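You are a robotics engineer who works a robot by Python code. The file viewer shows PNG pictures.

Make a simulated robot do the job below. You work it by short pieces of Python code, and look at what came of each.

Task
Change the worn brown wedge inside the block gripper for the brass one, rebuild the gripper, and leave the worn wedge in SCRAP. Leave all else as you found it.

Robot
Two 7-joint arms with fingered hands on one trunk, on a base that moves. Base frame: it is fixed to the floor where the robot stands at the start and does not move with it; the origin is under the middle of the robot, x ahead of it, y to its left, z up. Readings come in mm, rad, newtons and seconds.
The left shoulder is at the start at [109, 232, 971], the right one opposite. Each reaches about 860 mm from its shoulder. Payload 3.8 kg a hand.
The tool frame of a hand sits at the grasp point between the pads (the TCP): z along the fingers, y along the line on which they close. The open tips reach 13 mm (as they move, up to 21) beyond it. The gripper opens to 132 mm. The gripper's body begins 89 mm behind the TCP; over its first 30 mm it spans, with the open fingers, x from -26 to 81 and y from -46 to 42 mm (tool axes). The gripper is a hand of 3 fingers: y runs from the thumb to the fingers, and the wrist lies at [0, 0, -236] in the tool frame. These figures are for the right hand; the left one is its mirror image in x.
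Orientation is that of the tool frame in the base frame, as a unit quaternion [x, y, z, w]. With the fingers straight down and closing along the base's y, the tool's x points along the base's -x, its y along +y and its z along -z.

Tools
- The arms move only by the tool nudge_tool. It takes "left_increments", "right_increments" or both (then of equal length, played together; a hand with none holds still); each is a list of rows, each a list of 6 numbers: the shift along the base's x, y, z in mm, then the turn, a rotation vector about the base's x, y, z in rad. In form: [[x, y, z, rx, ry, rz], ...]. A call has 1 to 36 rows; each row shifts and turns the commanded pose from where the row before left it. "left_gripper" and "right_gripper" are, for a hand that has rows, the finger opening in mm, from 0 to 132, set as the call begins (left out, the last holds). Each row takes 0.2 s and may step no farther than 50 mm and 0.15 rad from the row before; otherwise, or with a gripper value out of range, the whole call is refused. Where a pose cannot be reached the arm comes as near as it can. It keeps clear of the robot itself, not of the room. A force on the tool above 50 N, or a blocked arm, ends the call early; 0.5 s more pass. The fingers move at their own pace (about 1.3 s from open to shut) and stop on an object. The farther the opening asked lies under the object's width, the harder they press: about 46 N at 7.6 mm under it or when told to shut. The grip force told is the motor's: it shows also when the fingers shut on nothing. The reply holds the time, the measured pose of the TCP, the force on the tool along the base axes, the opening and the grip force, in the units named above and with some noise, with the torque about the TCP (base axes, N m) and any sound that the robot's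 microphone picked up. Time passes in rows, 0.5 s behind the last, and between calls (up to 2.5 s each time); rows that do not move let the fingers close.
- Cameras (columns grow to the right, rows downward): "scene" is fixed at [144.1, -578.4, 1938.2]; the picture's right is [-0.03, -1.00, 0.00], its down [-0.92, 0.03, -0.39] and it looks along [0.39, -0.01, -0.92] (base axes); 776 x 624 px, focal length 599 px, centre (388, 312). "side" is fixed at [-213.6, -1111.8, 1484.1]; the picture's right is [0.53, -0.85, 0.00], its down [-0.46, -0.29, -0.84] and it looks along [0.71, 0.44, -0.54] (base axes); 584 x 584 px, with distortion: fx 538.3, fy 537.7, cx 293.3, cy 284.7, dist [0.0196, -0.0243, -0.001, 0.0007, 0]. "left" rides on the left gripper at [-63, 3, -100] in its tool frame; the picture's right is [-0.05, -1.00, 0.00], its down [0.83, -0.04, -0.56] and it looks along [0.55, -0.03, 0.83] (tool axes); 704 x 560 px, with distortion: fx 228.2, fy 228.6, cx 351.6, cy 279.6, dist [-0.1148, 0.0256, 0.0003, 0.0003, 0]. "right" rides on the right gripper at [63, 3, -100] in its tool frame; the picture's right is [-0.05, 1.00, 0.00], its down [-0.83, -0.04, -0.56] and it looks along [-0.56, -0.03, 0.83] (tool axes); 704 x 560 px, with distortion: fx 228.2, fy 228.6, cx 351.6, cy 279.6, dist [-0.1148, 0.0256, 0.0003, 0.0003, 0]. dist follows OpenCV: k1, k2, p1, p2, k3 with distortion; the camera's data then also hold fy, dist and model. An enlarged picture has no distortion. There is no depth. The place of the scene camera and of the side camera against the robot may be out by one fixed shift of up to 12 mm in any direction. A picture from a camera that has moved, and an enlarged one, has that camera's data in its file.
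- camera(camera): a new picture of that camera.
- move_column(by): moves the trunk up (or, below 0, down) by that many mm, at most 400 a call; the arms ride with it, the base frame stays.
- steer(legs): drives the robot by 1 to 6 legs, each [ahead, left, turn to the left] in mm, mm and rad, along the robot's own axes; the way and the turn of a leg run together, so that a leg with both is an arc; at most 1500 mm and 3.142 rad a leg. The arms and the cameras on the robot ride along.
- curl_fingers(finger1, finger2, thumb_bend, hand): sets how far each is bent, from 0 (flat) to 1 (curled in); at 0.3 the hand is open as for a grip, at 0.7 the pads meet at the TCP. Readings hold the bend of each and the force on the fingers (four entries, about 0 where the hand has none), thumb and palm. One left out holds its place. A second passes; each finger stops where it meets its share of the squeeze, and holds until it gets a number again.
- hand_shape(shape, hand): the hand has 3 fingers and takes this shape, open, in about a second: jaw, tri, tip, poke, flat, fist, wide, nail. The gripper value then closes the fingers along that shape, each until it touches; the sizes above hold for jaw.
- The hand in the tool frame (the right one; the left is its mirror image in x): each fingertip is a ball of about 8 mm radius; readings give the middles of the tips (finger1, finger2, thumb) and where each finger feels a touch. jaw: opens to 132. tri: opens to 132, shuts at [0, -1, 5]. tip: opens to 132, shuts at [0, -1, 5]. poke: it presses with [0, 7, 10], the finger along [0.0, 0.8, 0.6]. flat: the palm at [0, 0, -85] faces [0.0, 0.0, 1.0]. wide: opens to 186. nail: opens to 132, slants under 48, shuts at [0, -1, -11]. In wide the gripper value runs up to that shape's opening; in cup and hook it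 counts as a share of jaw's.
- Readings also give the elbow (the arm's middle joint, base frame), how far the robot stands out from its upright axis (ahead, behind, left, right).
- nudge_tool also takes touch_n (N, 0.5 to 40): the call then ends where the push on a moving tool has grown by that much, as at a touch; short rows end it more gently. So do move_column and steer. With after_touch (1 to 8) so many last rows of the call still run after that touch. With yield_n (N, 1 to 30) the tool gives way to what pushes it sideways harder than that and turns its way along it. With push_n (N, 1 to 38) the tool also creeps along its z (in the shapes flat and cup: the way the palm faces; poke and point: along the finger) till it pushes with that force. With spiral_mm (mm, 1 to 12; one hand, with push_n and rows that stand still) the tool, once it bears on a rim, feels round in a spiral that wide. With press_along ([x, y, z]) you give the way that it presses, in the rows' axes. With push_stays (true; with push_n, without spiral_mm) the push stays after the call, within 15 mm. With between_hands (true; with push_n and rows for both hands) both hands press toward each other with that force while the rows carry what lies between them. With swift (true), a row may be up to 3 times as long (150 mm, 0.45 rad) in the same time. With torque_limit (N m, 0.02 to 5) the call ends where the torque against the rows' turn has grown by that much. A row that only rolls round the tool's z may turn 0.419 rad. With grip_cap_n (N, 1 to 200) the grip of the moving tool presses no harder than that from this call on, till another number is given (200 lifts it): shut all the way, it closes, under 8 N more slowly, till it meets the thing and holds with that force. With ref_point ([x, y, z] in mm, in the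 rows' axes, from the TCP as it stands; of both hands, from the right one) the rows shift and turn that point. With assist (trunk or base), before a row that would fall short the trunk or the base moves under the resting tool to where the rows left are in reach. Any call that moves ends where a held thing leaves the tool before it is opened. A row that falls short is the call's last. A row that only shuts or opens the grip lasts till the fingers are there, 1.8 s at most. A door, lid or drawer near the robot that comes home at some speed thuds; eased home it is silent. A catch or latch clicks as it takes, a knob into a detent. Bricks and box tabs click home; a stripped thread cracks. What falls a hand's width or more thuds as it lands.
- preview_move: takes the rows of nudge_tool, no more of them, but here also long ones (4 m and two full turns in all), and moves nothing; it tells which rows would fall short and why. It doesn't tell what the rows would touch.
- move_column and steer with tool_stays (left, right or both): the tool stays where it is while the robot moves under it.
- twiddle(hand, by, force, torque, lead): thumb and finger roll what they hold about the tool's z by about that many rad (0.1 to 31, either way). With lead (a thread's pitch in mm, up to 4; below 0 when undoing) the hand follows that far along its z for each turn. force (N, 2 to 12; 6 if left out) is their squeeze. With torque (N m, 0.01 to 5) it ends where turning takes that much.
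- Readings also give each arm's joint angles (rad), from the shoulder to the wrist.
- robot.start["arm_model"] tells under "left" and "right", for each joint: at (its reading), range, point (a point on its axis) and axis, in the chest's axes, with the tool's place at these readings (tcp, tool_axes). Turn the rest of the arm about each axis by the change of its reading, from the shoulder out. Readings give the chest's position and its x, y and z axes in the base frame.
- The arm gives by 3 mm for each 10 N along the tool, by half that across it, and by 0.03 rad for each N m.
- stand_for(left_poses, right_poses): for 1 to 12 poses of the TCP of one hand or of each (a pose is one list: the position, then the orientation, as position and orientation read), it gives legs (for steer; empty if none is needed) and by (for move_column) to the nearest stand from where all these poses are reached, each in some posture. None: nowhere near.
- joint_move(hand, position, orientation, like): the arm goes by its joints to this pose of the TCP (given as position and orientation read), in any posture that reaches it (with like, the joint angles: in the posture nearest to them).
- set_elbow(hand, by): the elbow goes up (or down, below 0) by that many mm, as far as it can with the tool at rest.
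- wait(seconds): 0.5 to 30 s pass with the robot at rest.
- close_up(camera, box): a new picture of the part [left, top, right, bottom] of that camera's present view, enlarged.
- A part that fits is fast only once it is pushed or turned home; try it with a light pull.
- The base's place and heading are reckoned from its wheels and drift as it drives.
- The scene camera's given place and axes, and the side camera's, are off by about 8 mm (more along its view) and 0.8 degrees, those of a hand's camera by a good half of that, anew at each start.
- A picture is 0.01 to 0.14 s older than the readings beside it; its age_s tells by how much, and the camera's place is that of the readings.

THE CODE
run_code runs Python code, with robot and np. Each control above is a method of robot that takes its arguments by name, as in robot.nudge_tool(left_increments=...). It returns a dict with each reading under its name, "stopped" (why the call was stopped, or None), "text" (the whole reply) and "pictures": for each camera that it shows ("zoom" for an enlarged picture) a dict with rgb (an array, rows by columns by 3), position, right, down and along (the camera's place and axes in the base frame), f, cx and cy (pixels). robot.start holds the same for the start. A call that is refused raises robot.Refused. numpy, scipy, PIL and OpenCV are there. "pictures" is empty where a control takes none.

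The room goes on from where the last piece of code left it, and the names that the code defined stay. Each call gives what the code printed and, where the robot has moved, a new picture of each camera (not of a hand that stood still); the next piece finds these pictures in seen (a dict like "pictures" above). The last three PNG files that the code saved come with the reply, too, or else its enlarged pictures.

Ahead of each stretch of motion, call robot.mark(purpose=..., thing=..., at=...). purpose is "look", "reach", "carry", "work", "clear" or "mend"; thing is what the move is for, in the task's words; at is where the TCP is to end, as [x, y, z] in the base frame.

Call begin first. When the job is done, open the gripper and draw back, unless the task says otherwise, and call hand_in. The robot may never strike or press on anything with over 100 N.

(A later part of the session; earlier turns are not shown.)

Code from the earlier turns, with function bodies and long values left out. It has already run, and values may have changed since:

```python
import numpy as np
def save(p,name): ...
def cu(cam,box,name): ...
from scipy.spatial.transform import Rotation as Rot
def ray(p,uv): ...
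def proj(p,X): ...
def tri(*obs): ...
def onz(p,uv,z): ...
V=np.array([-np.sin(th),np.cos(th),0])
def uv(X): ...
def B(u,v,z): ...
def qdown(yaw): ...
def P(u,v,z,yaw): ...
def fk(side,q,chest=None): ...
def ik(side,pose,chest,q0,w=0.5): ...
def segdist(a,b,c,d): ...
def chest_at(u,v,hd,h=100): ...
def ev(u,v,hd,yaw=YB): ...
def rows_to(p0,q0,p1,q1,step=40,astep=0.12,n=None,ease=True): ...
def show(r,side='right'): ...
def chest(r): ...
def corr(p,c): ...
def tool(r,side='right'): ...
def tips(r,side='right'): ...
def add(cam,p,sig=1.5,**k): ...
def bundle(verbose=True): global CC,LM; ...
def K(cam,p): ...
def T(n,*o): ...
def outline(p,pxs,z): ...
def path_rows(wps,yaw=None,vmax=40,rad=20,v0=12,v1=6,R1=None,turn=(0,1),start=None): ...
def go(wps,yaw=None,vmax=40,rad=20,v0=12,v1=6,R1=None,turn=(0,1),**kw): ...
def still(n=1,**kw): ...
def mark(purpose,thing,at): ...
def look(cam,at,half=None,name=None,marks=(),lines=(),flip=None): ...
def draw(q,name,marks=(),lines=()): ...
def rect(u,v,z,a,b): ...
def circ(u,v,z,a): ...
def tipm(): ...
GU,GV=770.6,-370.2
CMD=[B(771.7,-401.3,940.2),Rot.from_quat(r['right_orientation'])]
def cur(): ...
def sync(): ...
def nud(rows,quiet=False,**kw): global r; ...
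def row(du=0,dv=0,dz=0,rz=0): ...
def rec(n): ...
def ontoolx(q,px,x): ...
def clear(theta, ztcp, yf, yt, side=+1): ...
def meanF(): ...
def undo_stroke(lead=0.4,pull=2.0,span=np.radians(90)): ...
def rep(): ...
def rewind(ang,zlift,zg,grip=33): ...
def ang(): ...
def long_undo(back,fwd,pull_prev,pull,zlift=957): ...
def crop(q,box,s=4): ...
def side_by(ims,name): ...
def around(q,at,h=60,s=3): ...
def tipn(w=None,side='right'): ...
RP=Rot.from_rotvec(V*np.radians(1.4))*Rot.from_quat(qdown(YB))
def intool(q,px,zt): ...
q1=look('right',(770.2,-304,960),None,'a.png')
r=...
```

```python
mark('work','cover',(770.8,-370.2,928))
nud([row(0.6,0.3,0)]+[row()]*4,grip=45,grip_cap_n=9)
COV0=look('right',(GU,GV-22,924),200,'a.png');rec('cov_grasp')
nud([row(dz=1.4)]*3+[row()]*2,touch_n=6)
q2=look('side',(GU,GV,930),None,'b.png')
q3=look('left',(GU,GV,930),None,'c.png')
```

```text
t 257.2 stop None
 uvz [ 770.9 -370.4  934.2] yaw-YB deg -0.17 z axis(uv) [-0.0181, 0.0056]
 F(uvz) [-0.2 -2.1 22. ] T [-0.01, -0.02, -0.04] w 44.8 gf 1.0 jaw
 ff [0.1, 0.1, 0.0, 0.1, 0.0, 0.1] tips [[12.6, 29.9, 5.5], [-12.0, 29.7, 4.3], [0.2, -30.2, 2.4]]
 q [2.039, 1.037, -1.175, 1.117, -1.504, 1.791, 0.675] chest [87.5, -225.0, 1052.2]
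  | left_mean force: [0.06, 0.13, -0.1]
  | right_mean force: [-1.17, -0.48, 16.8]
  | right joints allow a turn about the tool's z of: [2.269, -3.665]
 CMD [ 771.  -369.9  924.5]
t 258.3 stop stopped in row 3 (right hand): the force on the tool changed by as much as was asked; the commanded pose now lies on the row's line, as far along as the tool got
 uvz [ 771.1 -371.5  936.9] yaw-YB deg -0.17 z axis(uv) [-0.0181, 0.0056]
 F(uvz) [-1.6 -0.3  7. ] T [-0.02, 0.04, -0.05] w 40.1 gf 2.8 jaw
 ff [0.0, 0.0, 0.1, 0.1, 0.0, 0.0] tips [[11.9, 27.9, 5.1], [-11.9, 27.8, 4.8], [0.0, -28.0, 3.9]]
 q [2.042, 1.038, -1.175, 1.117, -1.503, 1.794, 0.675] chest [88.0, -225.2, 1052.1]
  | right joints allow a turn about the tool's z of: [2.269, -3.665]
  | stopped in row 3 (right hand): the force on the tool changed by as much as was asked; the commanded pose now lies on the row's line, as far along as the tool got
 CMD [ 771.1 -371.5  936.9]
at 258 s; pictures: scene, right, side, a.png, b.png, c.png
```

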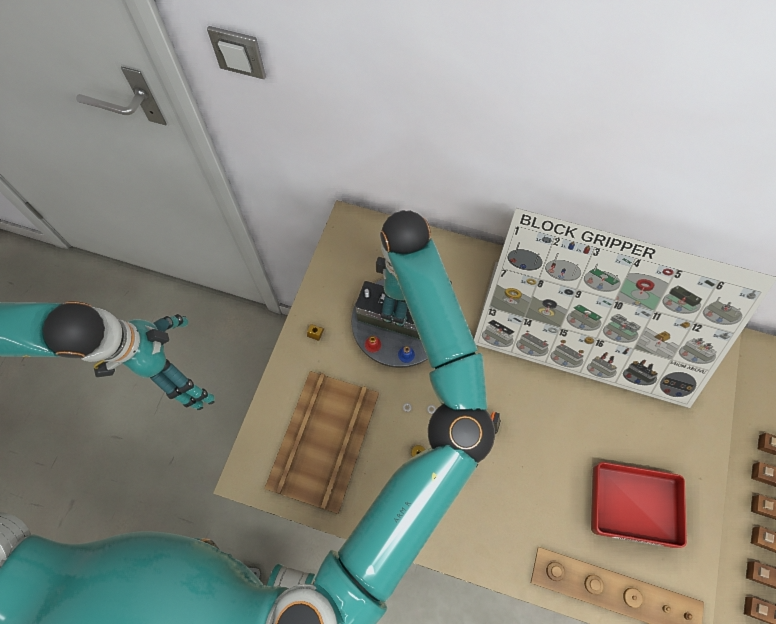

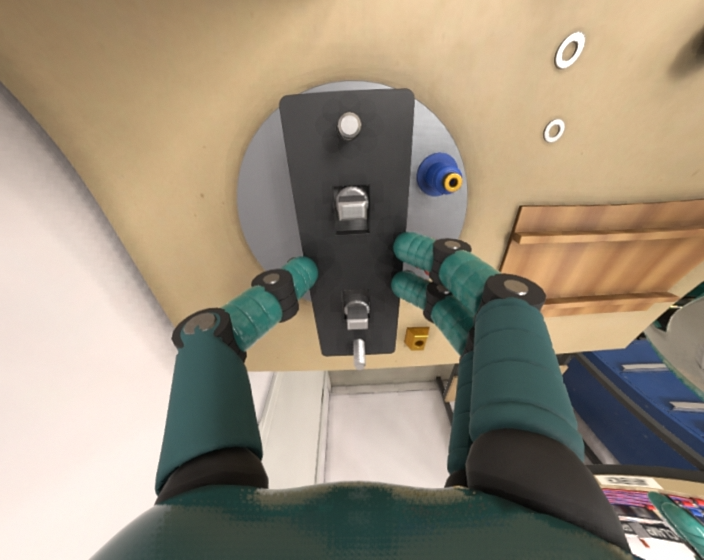

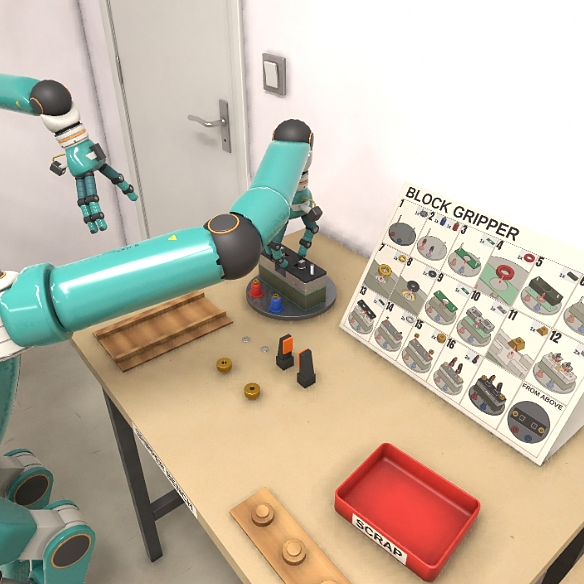

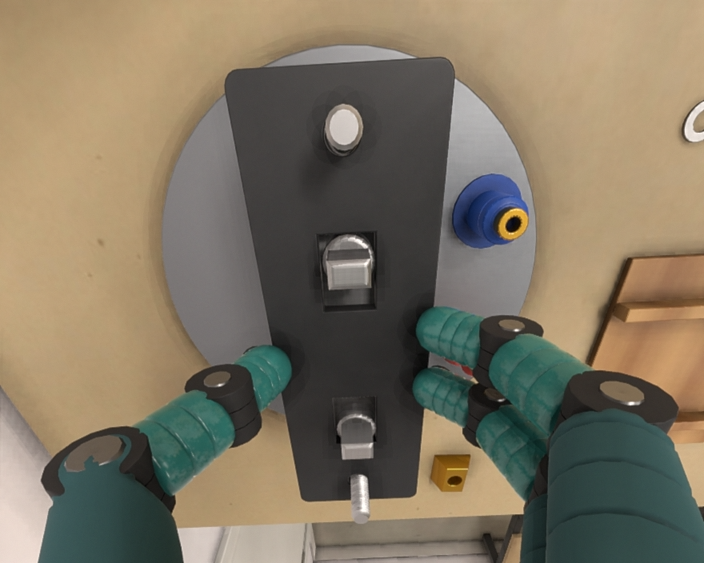

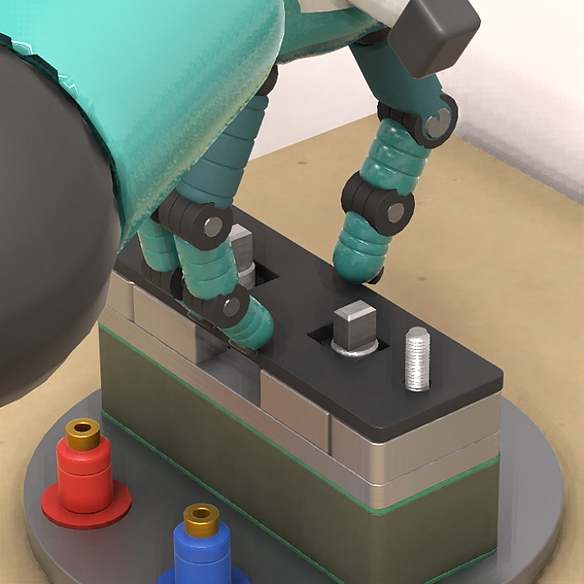

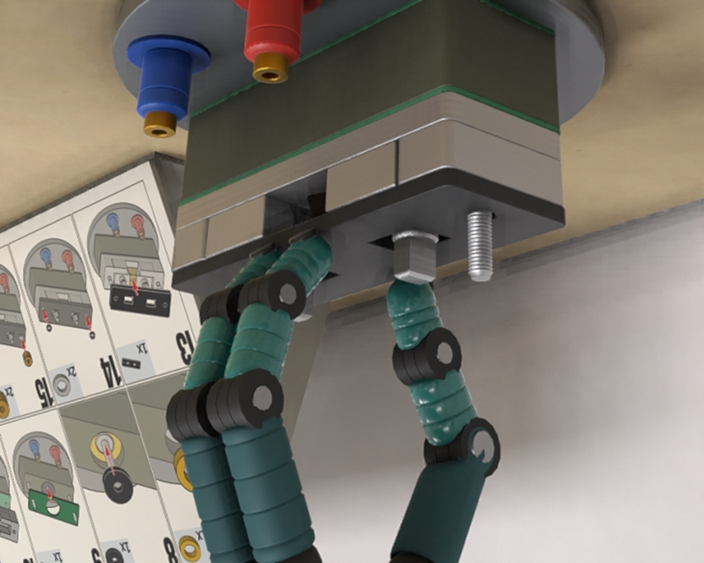

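```python
mark('mend','cover',(770.4,-370.2,920))
CMD[0]=B(771.1,-371.5,934.5)
nud([row(dz=4)],quiet=True);rep()
sync()
nud([row(),row()]+path_rows([(770.4,-370.0,920.3)],v0=6,v1=3,R1=RP)+[row()],grip=66)
q2=look('side',(GU,GV,930),None,'b.png',tipn(),[rect(GU,GV,924.3,28,80),rect(GU,GV,919.3,28,80)])
q3=look('left',(GU,GV,930),None,'c.png',tipn(),[rect(GU,GV,924.3,28,80),rect(GU,GV,919.3,28,80)])
print(np.array(tipn()))
```

```text
259.0 [ 770.9 -370.7  938.7] cmd [ 771.1 -371.5  938.5] F [-0.7 -0.2 -0.5] T [0.02, -0.02, -0.03] w 42.0 0.2 [] None
t 260.9 stop None
 uvz [ 770.9 -369.   919.3] yaw-YB deg -0.18 z axis(uv) [-0.0272, -0.0003]
 F(uvz) [ 0.1  0.7 -0.8] T [0.03, 0.01, 0.01] w 64.8 gf 0.1 jaw
 ff [0.0, 0.0, 0.0, 0.0, 0.0, 0.0] tips [[11.8, 41.4, 5.0], [-12.2, 41.8, 5.0], [-0.1, -41.4, 3.8]]
 q [2.014, 1.038, -1.178, 1.136, -1.506, 1.773, 0.686] chest [87.5, -228.0, 1051.9]
  | right joints allow a turn about the tool's z of: [2.269, -3.665]
 CMD [ 770.4 -370.   920.3]
[[ 730.1 -380.9  915.4]
 [ 730.1 -356.9  915.4]
 [ 811.5 -369.1  914. ]]
at 261 s; pictures: scene, right, side, b.png, c.png
```

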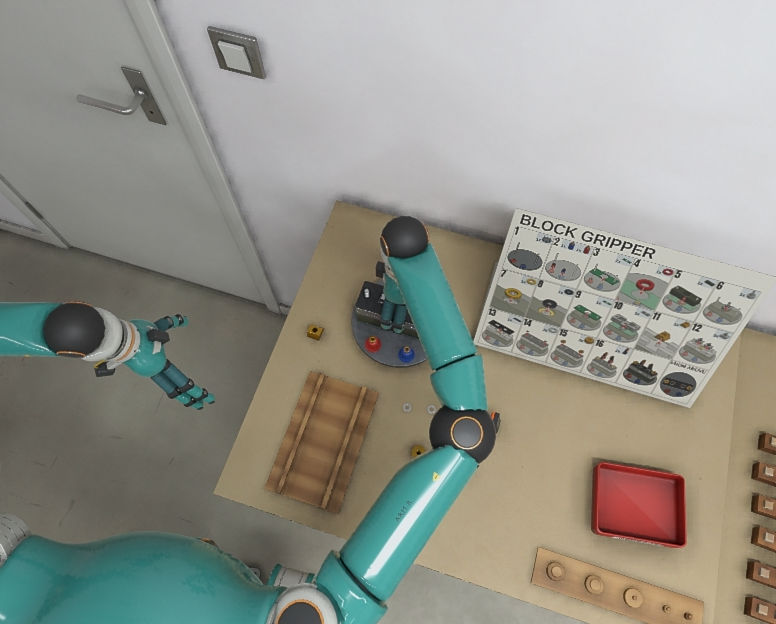

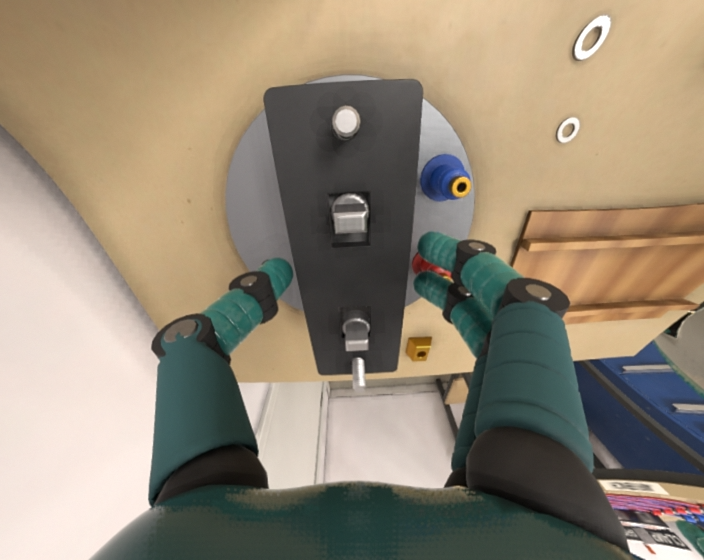

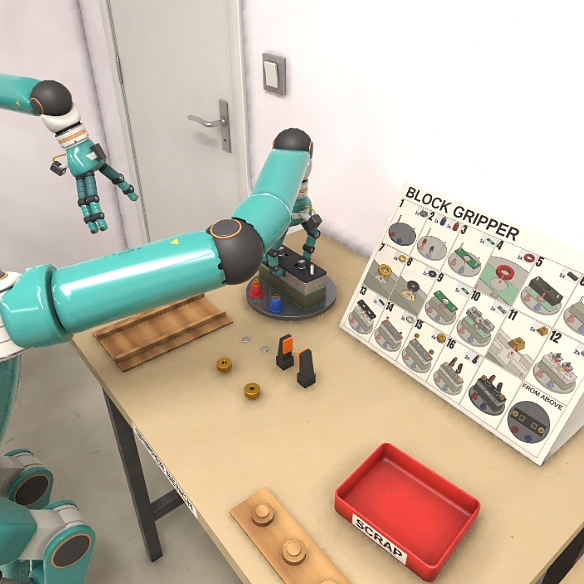

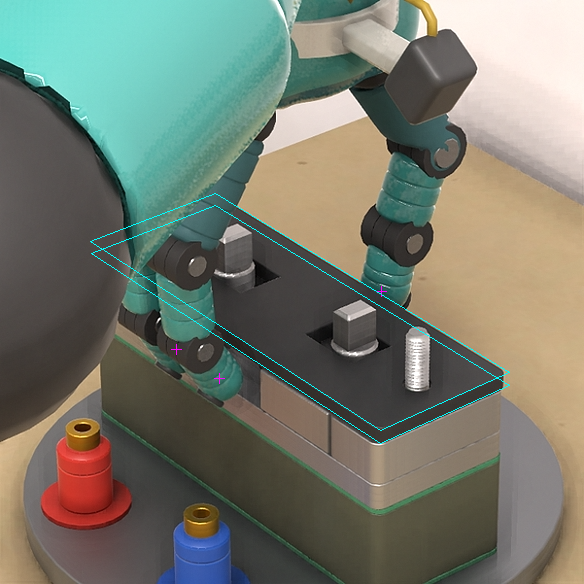

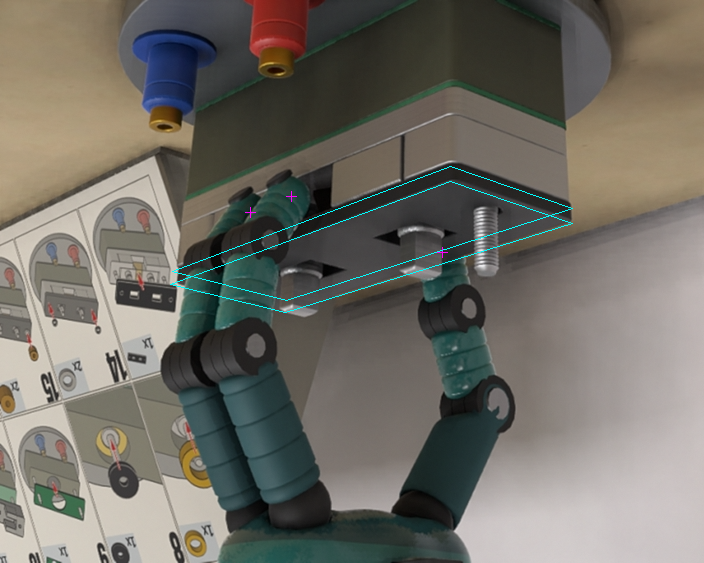

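```python
print(CMD[0], uv(CMD[0]))
print(r['text'][:1500])
q=look('side',(GU,GV,915),110,'a.png')
q=look('left',(GU,GV,915),110,'b.png')
q=look('right',(GU,GV,915),90,'c.png')
```

```text
[ 605.9 -602.8  920.3] [ 770.4 -370.   920.3]
time_s: 260.9
left_position: [483.5, -248.5, 999.0]
left_orientation: [0.797, -0.573, 0.156, 0.111]
left_wrist_force: [-0.1, 0.0, 0.3]
left_wrist_torque: [0.03, -0.02, 0.0]
left_gripper_width: 131.8
left_gripper_force: 0.1
left_shape: jaw
left_bend: [0.3, 0.3, 0.3]
left_finger forces: [0.1, 0.1, 0.0, 0.1, 0.0, 0.1]
left_fingertips: [[-11.6, 73.6, 4.7], [12.1, 74.2, 4.8], [-0.5, -75.5, 4.2]]
left_joint angles: [2.382, 1.283, -1.347, 2.152, -1.236, 1.255, 1.974]
left_elbow: [445.9, 133.2, 1193.1]
right_position: [606.7, -602.0, 919.3]
right_orientation: [-0.578, 0.816, 0.011, -0.008]
right_wrist_force: [0.3, 0.6, -0.8]
right_wrist_torque: [0.03, 0.01, 0.01]
right_gripper_width: 64.8
right_gripper_force: 0.1
right_shape: jaw
right_bend: [0.5, 0.5, 0.5]
right_finger forces: [0.0, 0.0, 0.0, 0.0, 0.0, 0.0]
right_fingertips: [[11.8, 41.4, 5.0], [-12.2, 41.8, 5.0], [-0.1, -41.4, 3.8]]
right_joint angles: [2.014, 1.038, -1.178, 1.136, -1.506, 1.773, 0.686]
right_elbow: [327.2, -673.5, 1099.3]
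right joints allow a turn about the tool's z of: [2.269, -3.665]
trunk travel left (down, up): [-354.0, 128.0]
robot x, y, heading: [43.8, -216.1, -0.218]
stands out: [708.0, 280.0, 492.0, 454.0]
chest position: [87.5, -228.0, 1051.9]
chest axes: [[0.8557, -0.1898, -0.4814], [0.2165, 0.9763, 0.0], [0.4699, -0.1042, 0.8765]]
stops so far: 1
at 261 s; pictures: a.png, b.png, c.png
```

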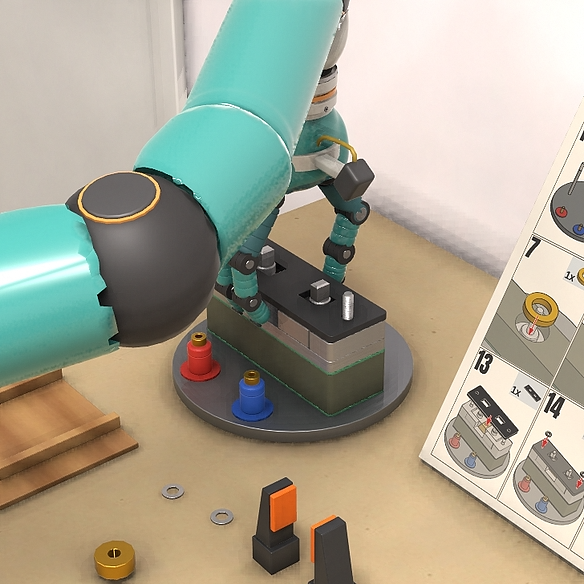

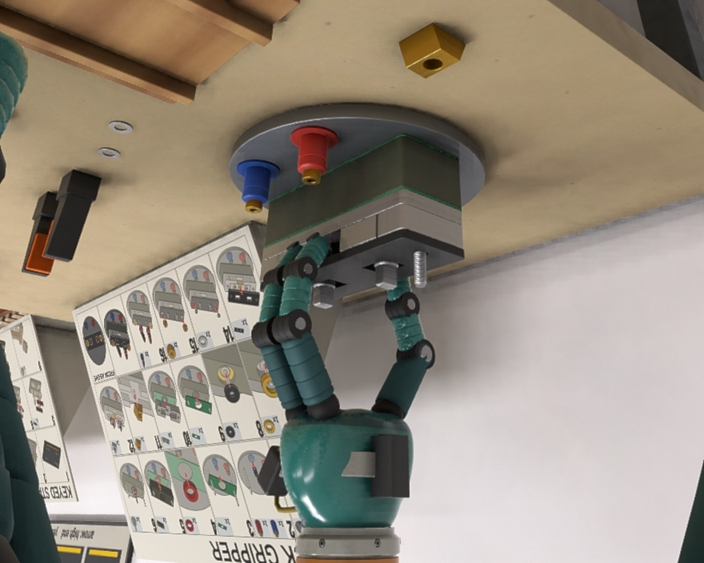

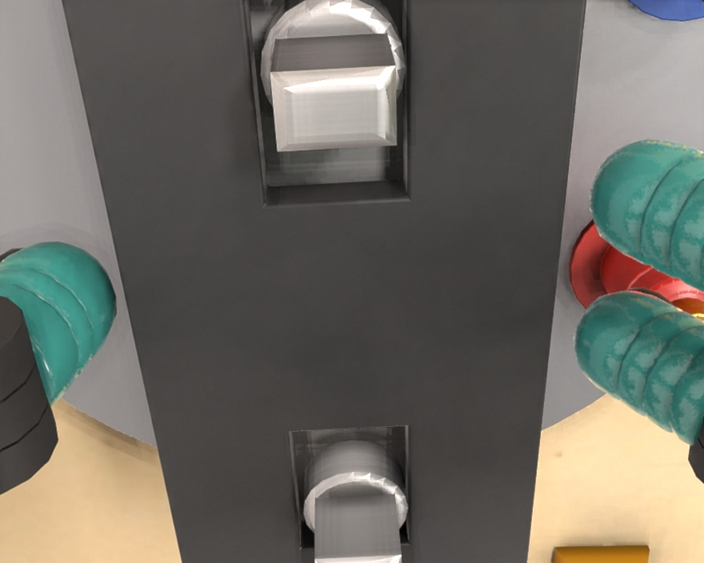

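```python
from PIL import Image
p=robot.camera(camera='scene')['pictures']['scene']; Image.fromarray(p['rgb']).save('a.png')
p=robot.camera(camera='side')['pictures']['side']; Image.fromarray(p['rgb']).save('b.png')
import inspect
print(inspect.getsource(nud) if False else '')
```

```text
at 261 s; pictures: a.png, b.png
```

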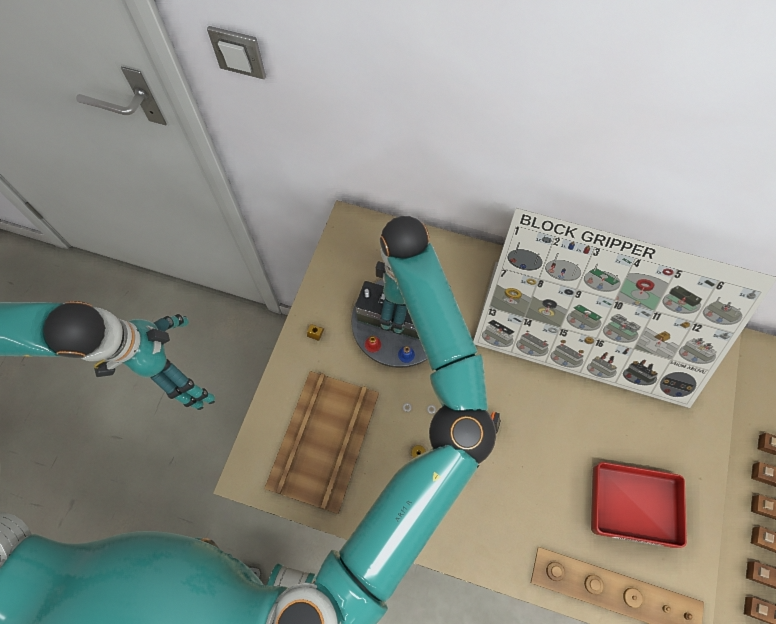

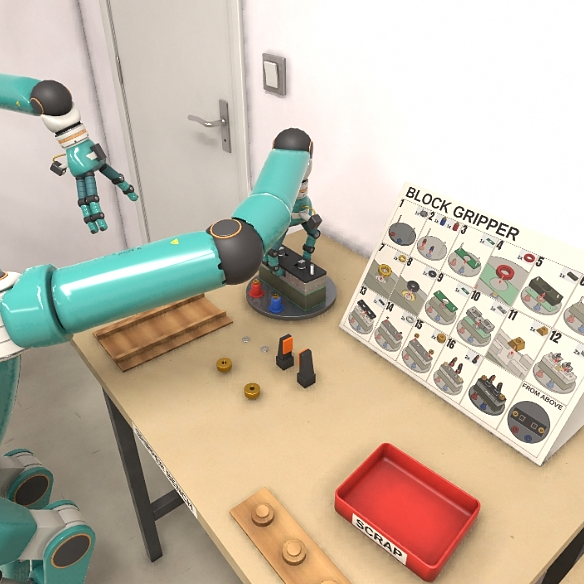

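```python
def zs(cam,box,name):
    p=robot.close_up(camera=cam,box=box)['pictures']['zoom']; Image.fromarray(p['rgb']).save(name)
zs('scene',[632,300,732,380],'a.png')
zs('side',[490,305,584,399],'b.png')
zs('side',[340,270,430,360],'c.png')
```

```text
at 261 s; pictures: a.png, b.png, c.png
```

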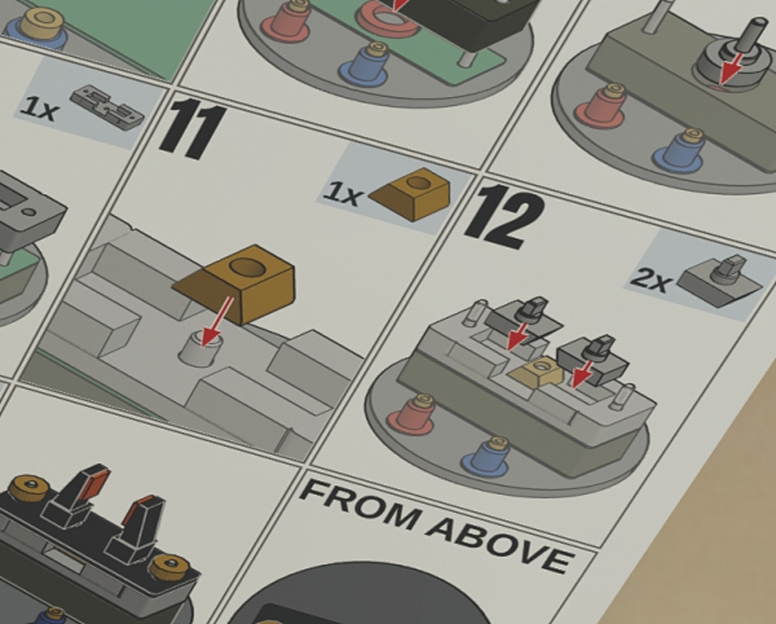

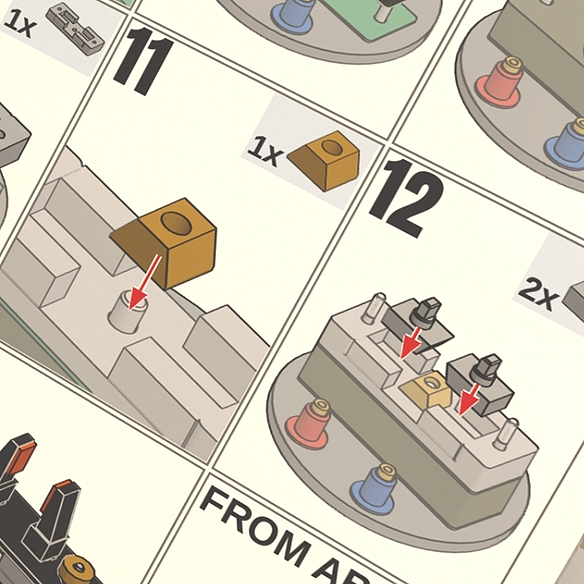

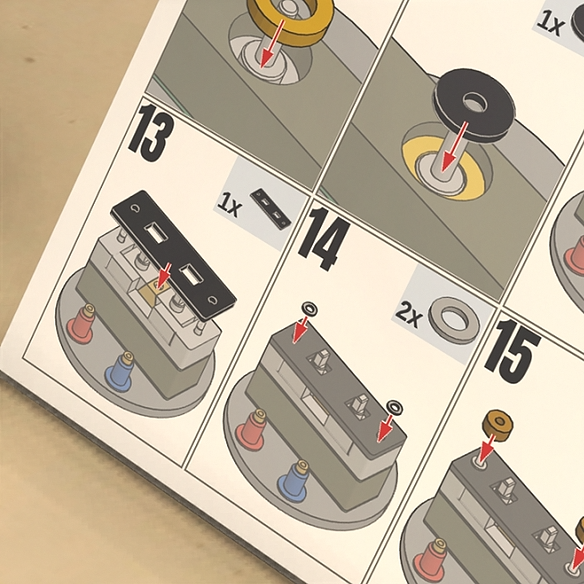

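```python
mark('carry','cover',(770.4,-370.0,930.3))
nud([row(),row(),row()]+[row(dz=2)]*5, grip=50, grip_cap_n=20)
print(r['text'][:200]); print(r['right_finger forces'], r['right_fingertips'])
q=look('side',(GU,GV,920),100,'a.png')
q=look('left',(GU,GV,920),100,'b.png')
q=look('right',(GU,GV,925),90,'c.png')
```

```text
t 262.5 stop stopped in row 3 (right hand): the held thing left the tool; the commanded pose is now the measured one
 uvz [ 771.9 -369.   917.9] yaw-YB deg 0.23 z axis(uv) [-0.0302, -0.008]
 F(uvz) [-0.1  0.3 -0.7] T [0.02, -0.04, 0.02] w 50.3 gf 0.0 jaw
 ff [0.0, 0.0, 0.0, 0.0, 0.0, 0.0] tips [[11.7, 32.8, 5.0], [-12.0, 33.0, 5.7], [0.6, -33.8, 3.1]]
 q [2.018, 1.026, -1.183, 1.121, -1.515, 1.777, 0.675] chest [87.5, -228.0, 1051.9]
  | right joints allow a turn about the tool's z of: [2.269, -3.665]
  | stopped in row 3 (right hand): the held thing left the tool; the commanded pose is now the measured one
 CMD [ 771.9 -369.   917.9]
time_s: 262.5
left_position: [483.6, -248.6, 999.0]
left_orientation: [0.797, -0.573, 0.156, 0.111]
left_wrist_force: [0.4, -0.1, 0.1]
left_wrist_torque: [-0.01, 0.01, -0.01]
left_gripper_width: 131.8
[0.0, 0.0, 0.0, 0.0, 0.0, 0.0] [[11.7, 32.8, 5.0], [-12.0, 33.0, 5.7], [0.6, -33.8, 3.1]]
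at 264 s; pictures: scene, right, side, a.png, b.png, c.png
```

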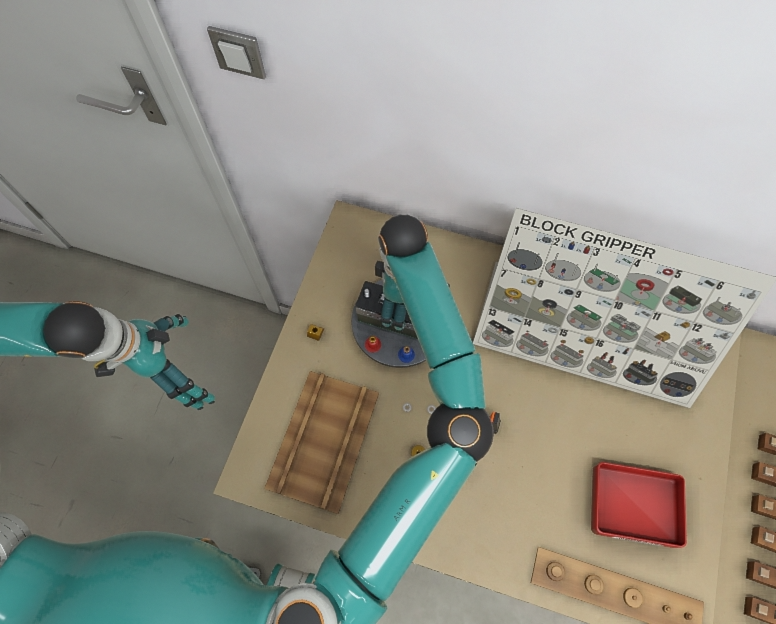

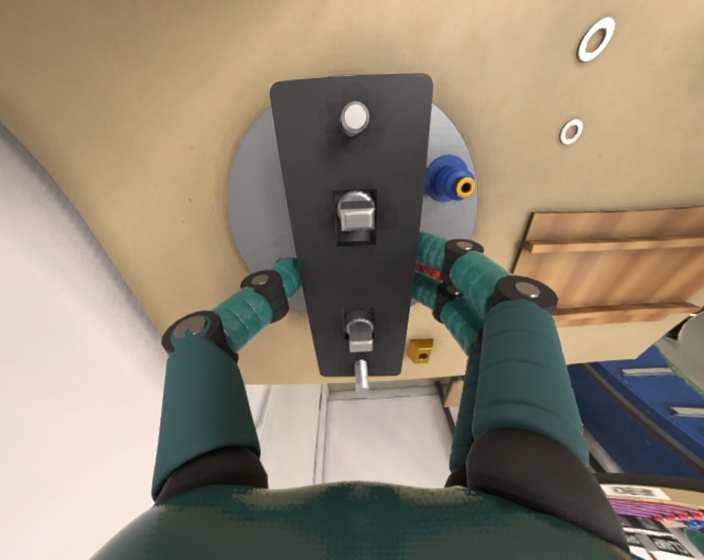

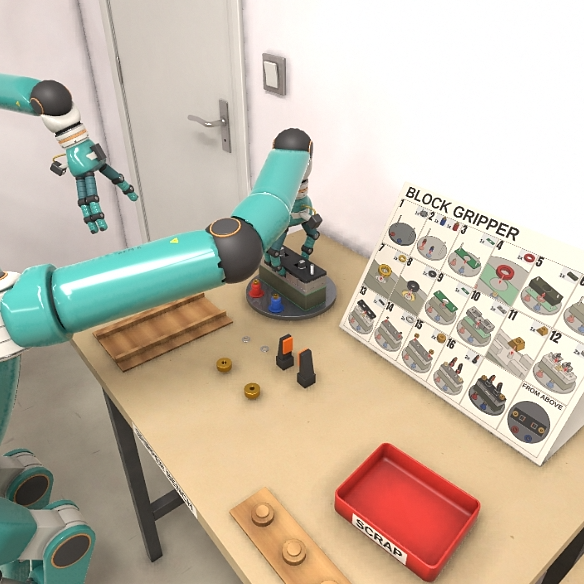

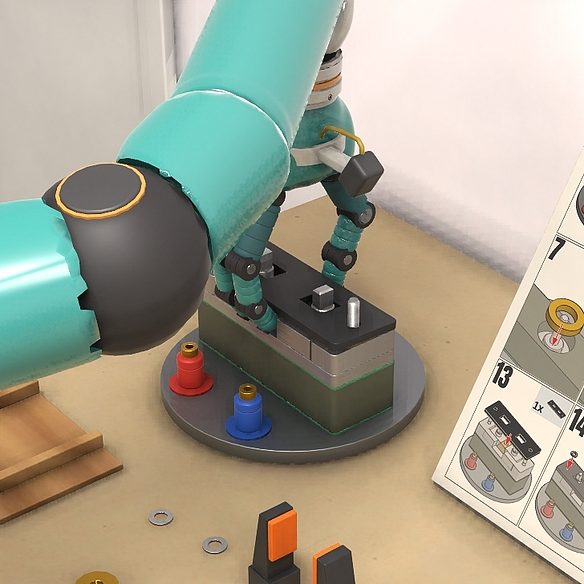

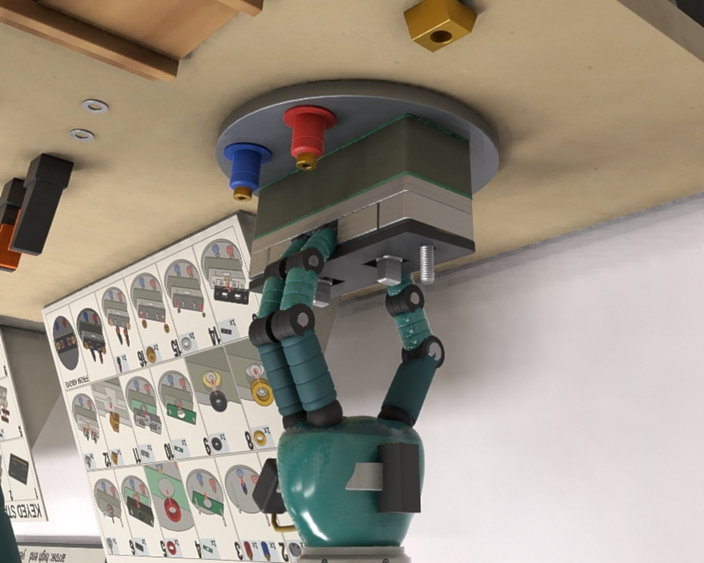

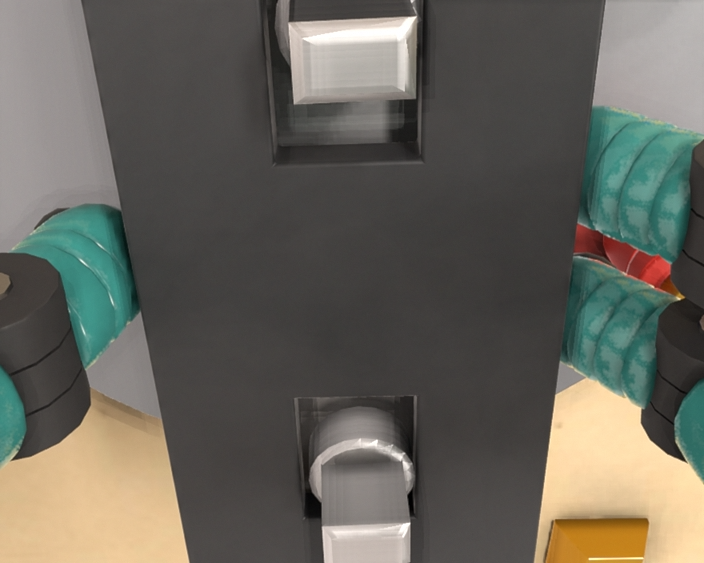

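```python
mark('carry','cover',(771.4,-369.5,925.0))
nud([row(du=-0.2,dv=-0.1,dz=1.4)]*5+[row(),row()])
print(r['right_finger forces'], r['right_fingertips'])
q=look('side',(GU,GV,920),100,'a.png')
q=look('left',(GU,GV,920),100,'b.png')
q=look('right',(GU,GV,925),90,'c.png')
```

```text
t 265.7 stop None
 uvz [ 770.  -371.3  925.9] yaw-YB deg 0.14 z axis(uv) [-0.0302, -0.008]
 F(uvz) [-0.8 -0.2 -0.1] T [0.02, 0.0, 0.01] w 51.6 gf 0.0 jaw
 ff [0.1, 0.1, 0.0, 0.0, 0.2, 0.0] tips [[11.6, 34.4, 5.2], [-12.2, 34.4, 6.1], [-0.7, -35.0, 4.4]]
 q [2.028, 1.031, -1.182, 1.119, -1.511, 1.789, 0.674] chest [87.4, -228.0, 1051.9]
  | left_mean force: [0.05, -0.01, 0.31]
  | right_mean force: [-0.68, 0.11, 0.4]
  | right joints allow a turn about the tool's z of: [2.269, -3.665]
 CMD [ 770.9 -369.5  924.9]
[0.1, 0.1, 0.0, 0.0, 0.2, 0.0] [[11.6, 34.4, 5.2], [-12.2, 34.4, 6.1], [-0.7, -35.0, 4.4]]
at 266 s; pictures: scene, right, side, a.png, b.png, c.png
```

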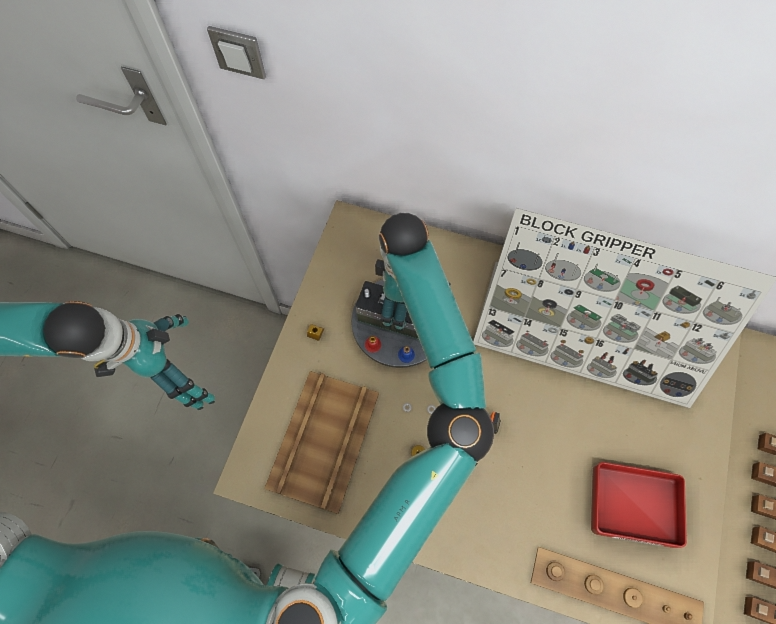

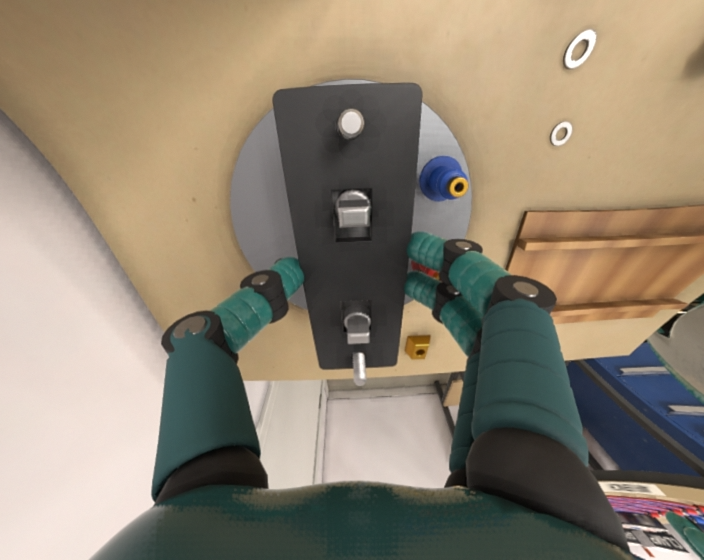

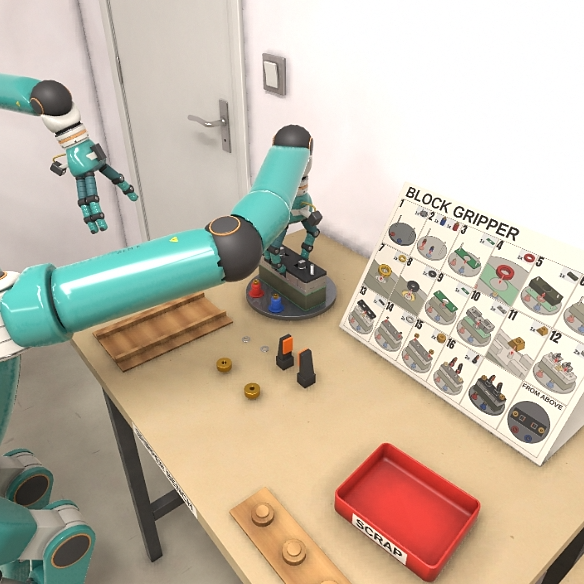

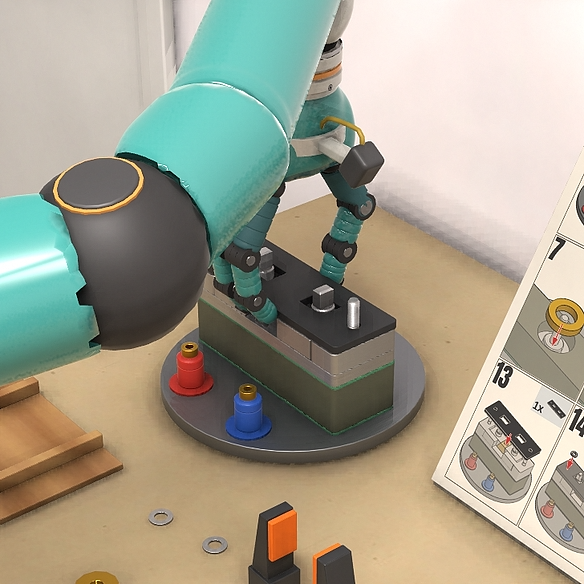

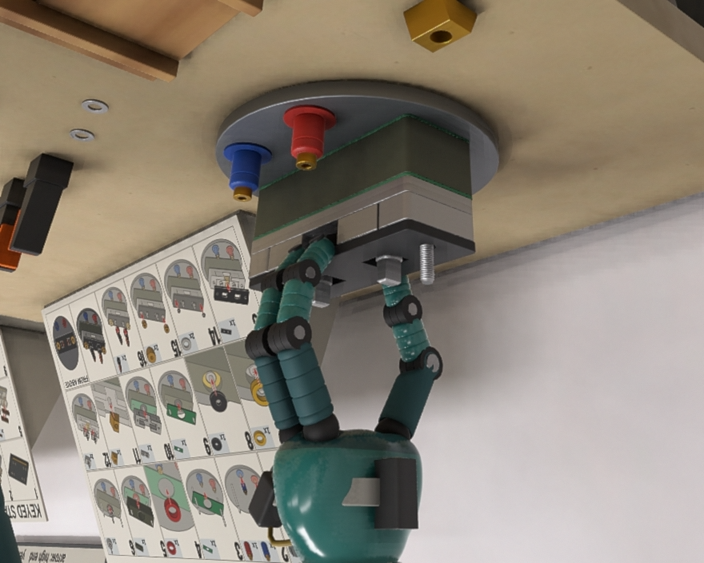

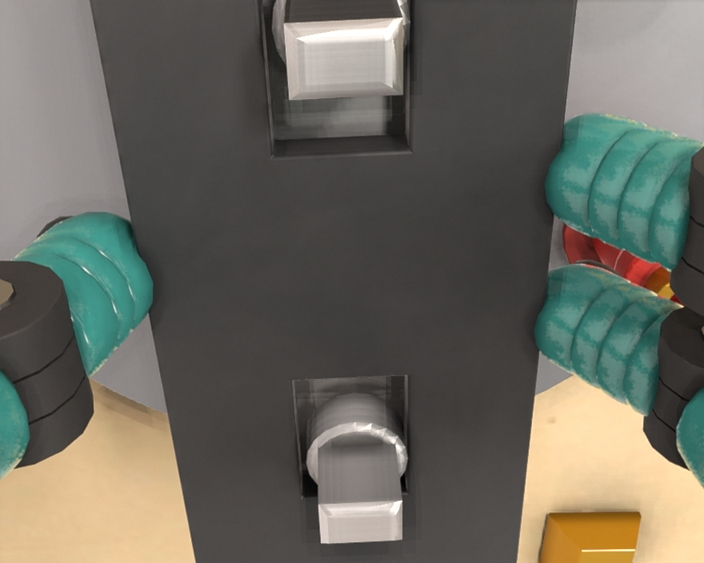

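```python
zt=r['right_position'][2]-924.3
for nm,px in dict(L1=(118,160),R1=(563,160),L2=(172,440),R2=(528,440),wr1=(273,155),wr2=(410,152),wl1=(294,380),wl2=(408,376)).items():
    print(nm, np.round(intool(q,px,zt),1))
print(uv(np.array(r['right_position'])))
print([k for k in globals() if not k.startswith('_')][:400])
```

```text
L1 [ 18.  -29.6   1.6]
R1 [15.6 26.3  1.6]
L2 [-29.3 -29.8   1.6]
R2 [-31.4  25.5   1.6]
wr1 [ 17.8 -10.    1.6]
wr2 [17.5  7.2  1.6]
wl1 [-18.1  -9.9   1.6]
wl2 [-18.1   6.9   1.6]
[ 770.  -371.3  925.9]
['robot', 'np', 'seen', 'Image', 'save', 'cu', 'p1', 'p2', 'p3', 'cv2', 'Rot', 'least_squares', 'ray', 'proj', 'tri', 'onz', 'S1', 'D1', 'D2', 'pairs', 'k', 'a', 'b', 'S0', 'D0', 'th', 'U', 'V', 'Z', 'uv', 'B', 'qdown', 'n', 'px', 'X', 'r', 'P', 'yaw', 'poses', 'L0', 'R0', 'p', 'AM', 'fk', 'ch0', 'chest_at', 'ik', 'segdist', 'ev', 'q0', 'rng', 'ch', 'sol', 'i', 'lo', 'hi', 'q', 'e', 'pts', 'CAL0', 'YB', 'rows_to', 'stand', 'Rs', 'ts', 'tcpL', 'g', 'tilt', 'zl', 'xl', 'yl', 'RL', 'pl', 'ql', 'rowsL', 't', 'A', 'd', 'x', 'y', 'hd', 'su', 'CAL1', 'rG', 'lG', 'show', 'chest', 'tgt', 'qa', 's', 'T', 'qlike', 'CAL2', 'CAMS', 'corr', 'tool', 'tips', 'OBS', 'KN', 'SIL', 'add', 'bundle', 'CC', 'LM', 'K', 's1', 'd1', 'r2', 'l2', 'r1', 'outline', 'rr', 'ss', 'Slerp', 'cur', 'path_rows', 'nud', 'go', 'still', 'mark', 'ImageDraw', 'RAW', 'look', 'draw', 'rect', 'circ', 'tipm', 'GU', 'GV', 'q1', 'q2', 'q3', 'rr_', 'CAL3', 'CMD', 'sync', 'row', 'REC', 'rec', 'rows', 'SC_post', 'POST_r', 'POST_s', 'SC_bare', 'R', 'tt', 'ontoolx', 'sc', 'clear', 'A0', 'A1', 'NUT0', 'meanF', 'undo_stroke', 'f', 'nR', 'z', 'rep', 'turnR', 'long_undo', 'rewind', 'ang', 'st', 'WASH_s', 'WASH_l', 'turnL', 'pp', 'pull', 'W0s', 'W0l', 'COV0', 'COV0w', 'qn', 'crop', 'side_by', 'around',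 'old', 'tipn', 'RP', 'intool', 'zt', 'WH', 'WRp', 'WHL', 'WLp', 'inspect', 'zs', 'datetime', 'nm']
at 266 s; pictures: none, as the robot has not moved
```

```python
mark('mend','cover',(770.4,-370.2,921.3))
print(V, row(1,0,0,0))
rows=[]
for i in range(3):
    x=row(du=-0.1,dv=0,dz=-0.9); x=list(x); x[3:]=list(np.array(V)*0.005); rows.append([float(a) for a in x])
nud(rows,grip=58)
def ballz(r):
    Rm=Rot.from_quat(r['right_orientation']); P=np.array(r['right_position'])
    return np.round([uv(P+Rm.apply(t)) for t in r['right_fingertips']],1)
print(ballz(r))
```

```text
[0.3 0.9 0. ] [0.9443763702374811, -0.32886664673858323, 0.0, 0.0, 0.0, 0.0]
t 266.5 stop None
 uvz [ 771.2 -370.6  922.4] yaw-YB deg 0.23 z axis(uv) [-0.0411, -0.0027]
 F(uvz) [ 0.3 -0.1  0.7] T [0.0, 0.01, 0.01] w 57.8 gf 0.1 jaw
 ff [0.0, 0.0, 0.1, 0.0, 0.0, 0.0] tips [[12.2, 37.1, 4.8], [-11.3, 36.8, 5.0], [0.1, -38.0, 3.3]]
 q [2.025, 1.026, -1.18, 1.107, -1.504, 1.791, 0.665] chest [87.6, -228.0, 1051.9]
  | right joints allow a turn about the tool's z of: [2.269, -3.665]
 CMD [ 770.6 -369.5  922.2]
[[ 734.  -383.   919.2]
 [ 734.2 -359.5  918.9]
 [ 809.  -370.6  917.5]]
at 267 s; pictures: scene, right, side
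```

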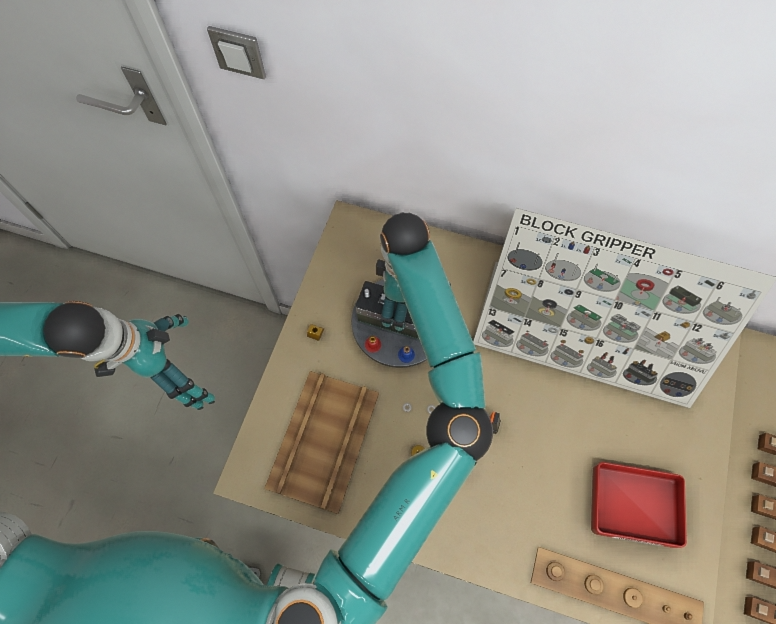

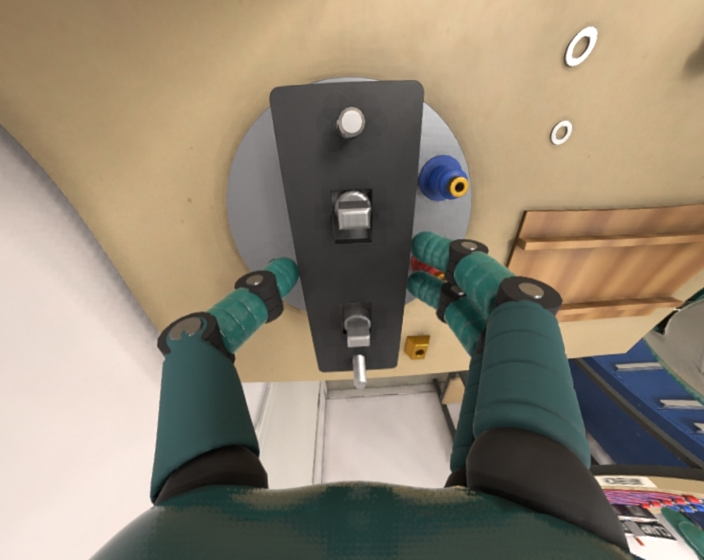

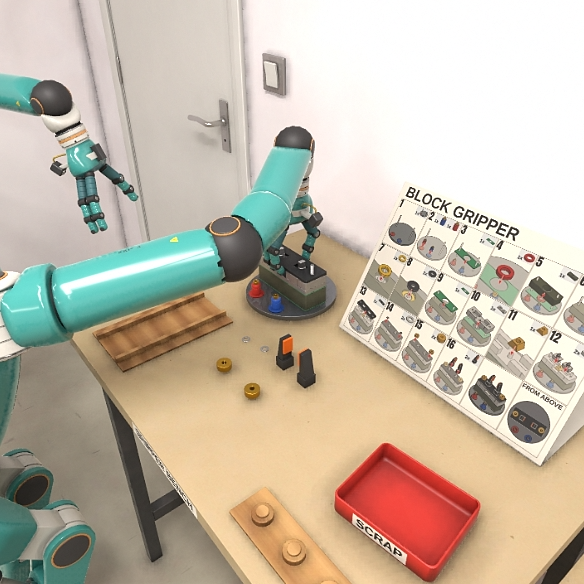

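```python
nud([row(du=-0.4,dz=-1.6)],quiet=True)
print(ballz(r))
nud([row()]*4,grip=46,grip_cap_n=15)
print(ballz(r))
q=look('side',(GU,GV,920),70,'a.png')
q=look('left',(GU,GV,920),90,'b.png')
q=look('right',(GU,GV,925),90,'c.png')
```

```text
[[ 734.1 -383.1  918.5]
 [ 734.3 -359.6  918.2]
 [ 809.2 -370.7  917. ]]
t 268.8 stop None
 uvz [ 769.8 -371.3  926.2] yaw-YB deg -0.18 z axis(uv) [-0.0356, -0.0017]
 F(uvz) [ 2.1 -1.  14.5] T [-0.08, -0.16, -0.26] w 47.1 gf 9.4 jaw
 ff [0.0, 0.0, 0.0, 0.1, 0.1, 0.0] tips [[11.9, 30.6, 4.8], [-12.0, 30.8, 5.2], [0.1, -31.1, 3.2]]
 q [2.028, 1.028, -1.178, 1.107, -1.504, 1.792, 0.67] chest [87.0, -227.6, 1051.9]
  | left_mean force: [-0.15, 0.03, 0.2]
  | right_mean force: [0.19, 0.02, 5.38]
  | right joints allow a turn about the tool's z of: [2.269, -3.665]
 CMD [ 770.2 -369.5  920.6]
[[ 739.  -383.1  922.5]
 [ 738.9 -359.2  922.1]
 [ 800.8 -371.5  921.9]]
at 269 s; pictures: scene, right, side, a.png, b.png, c.png
```

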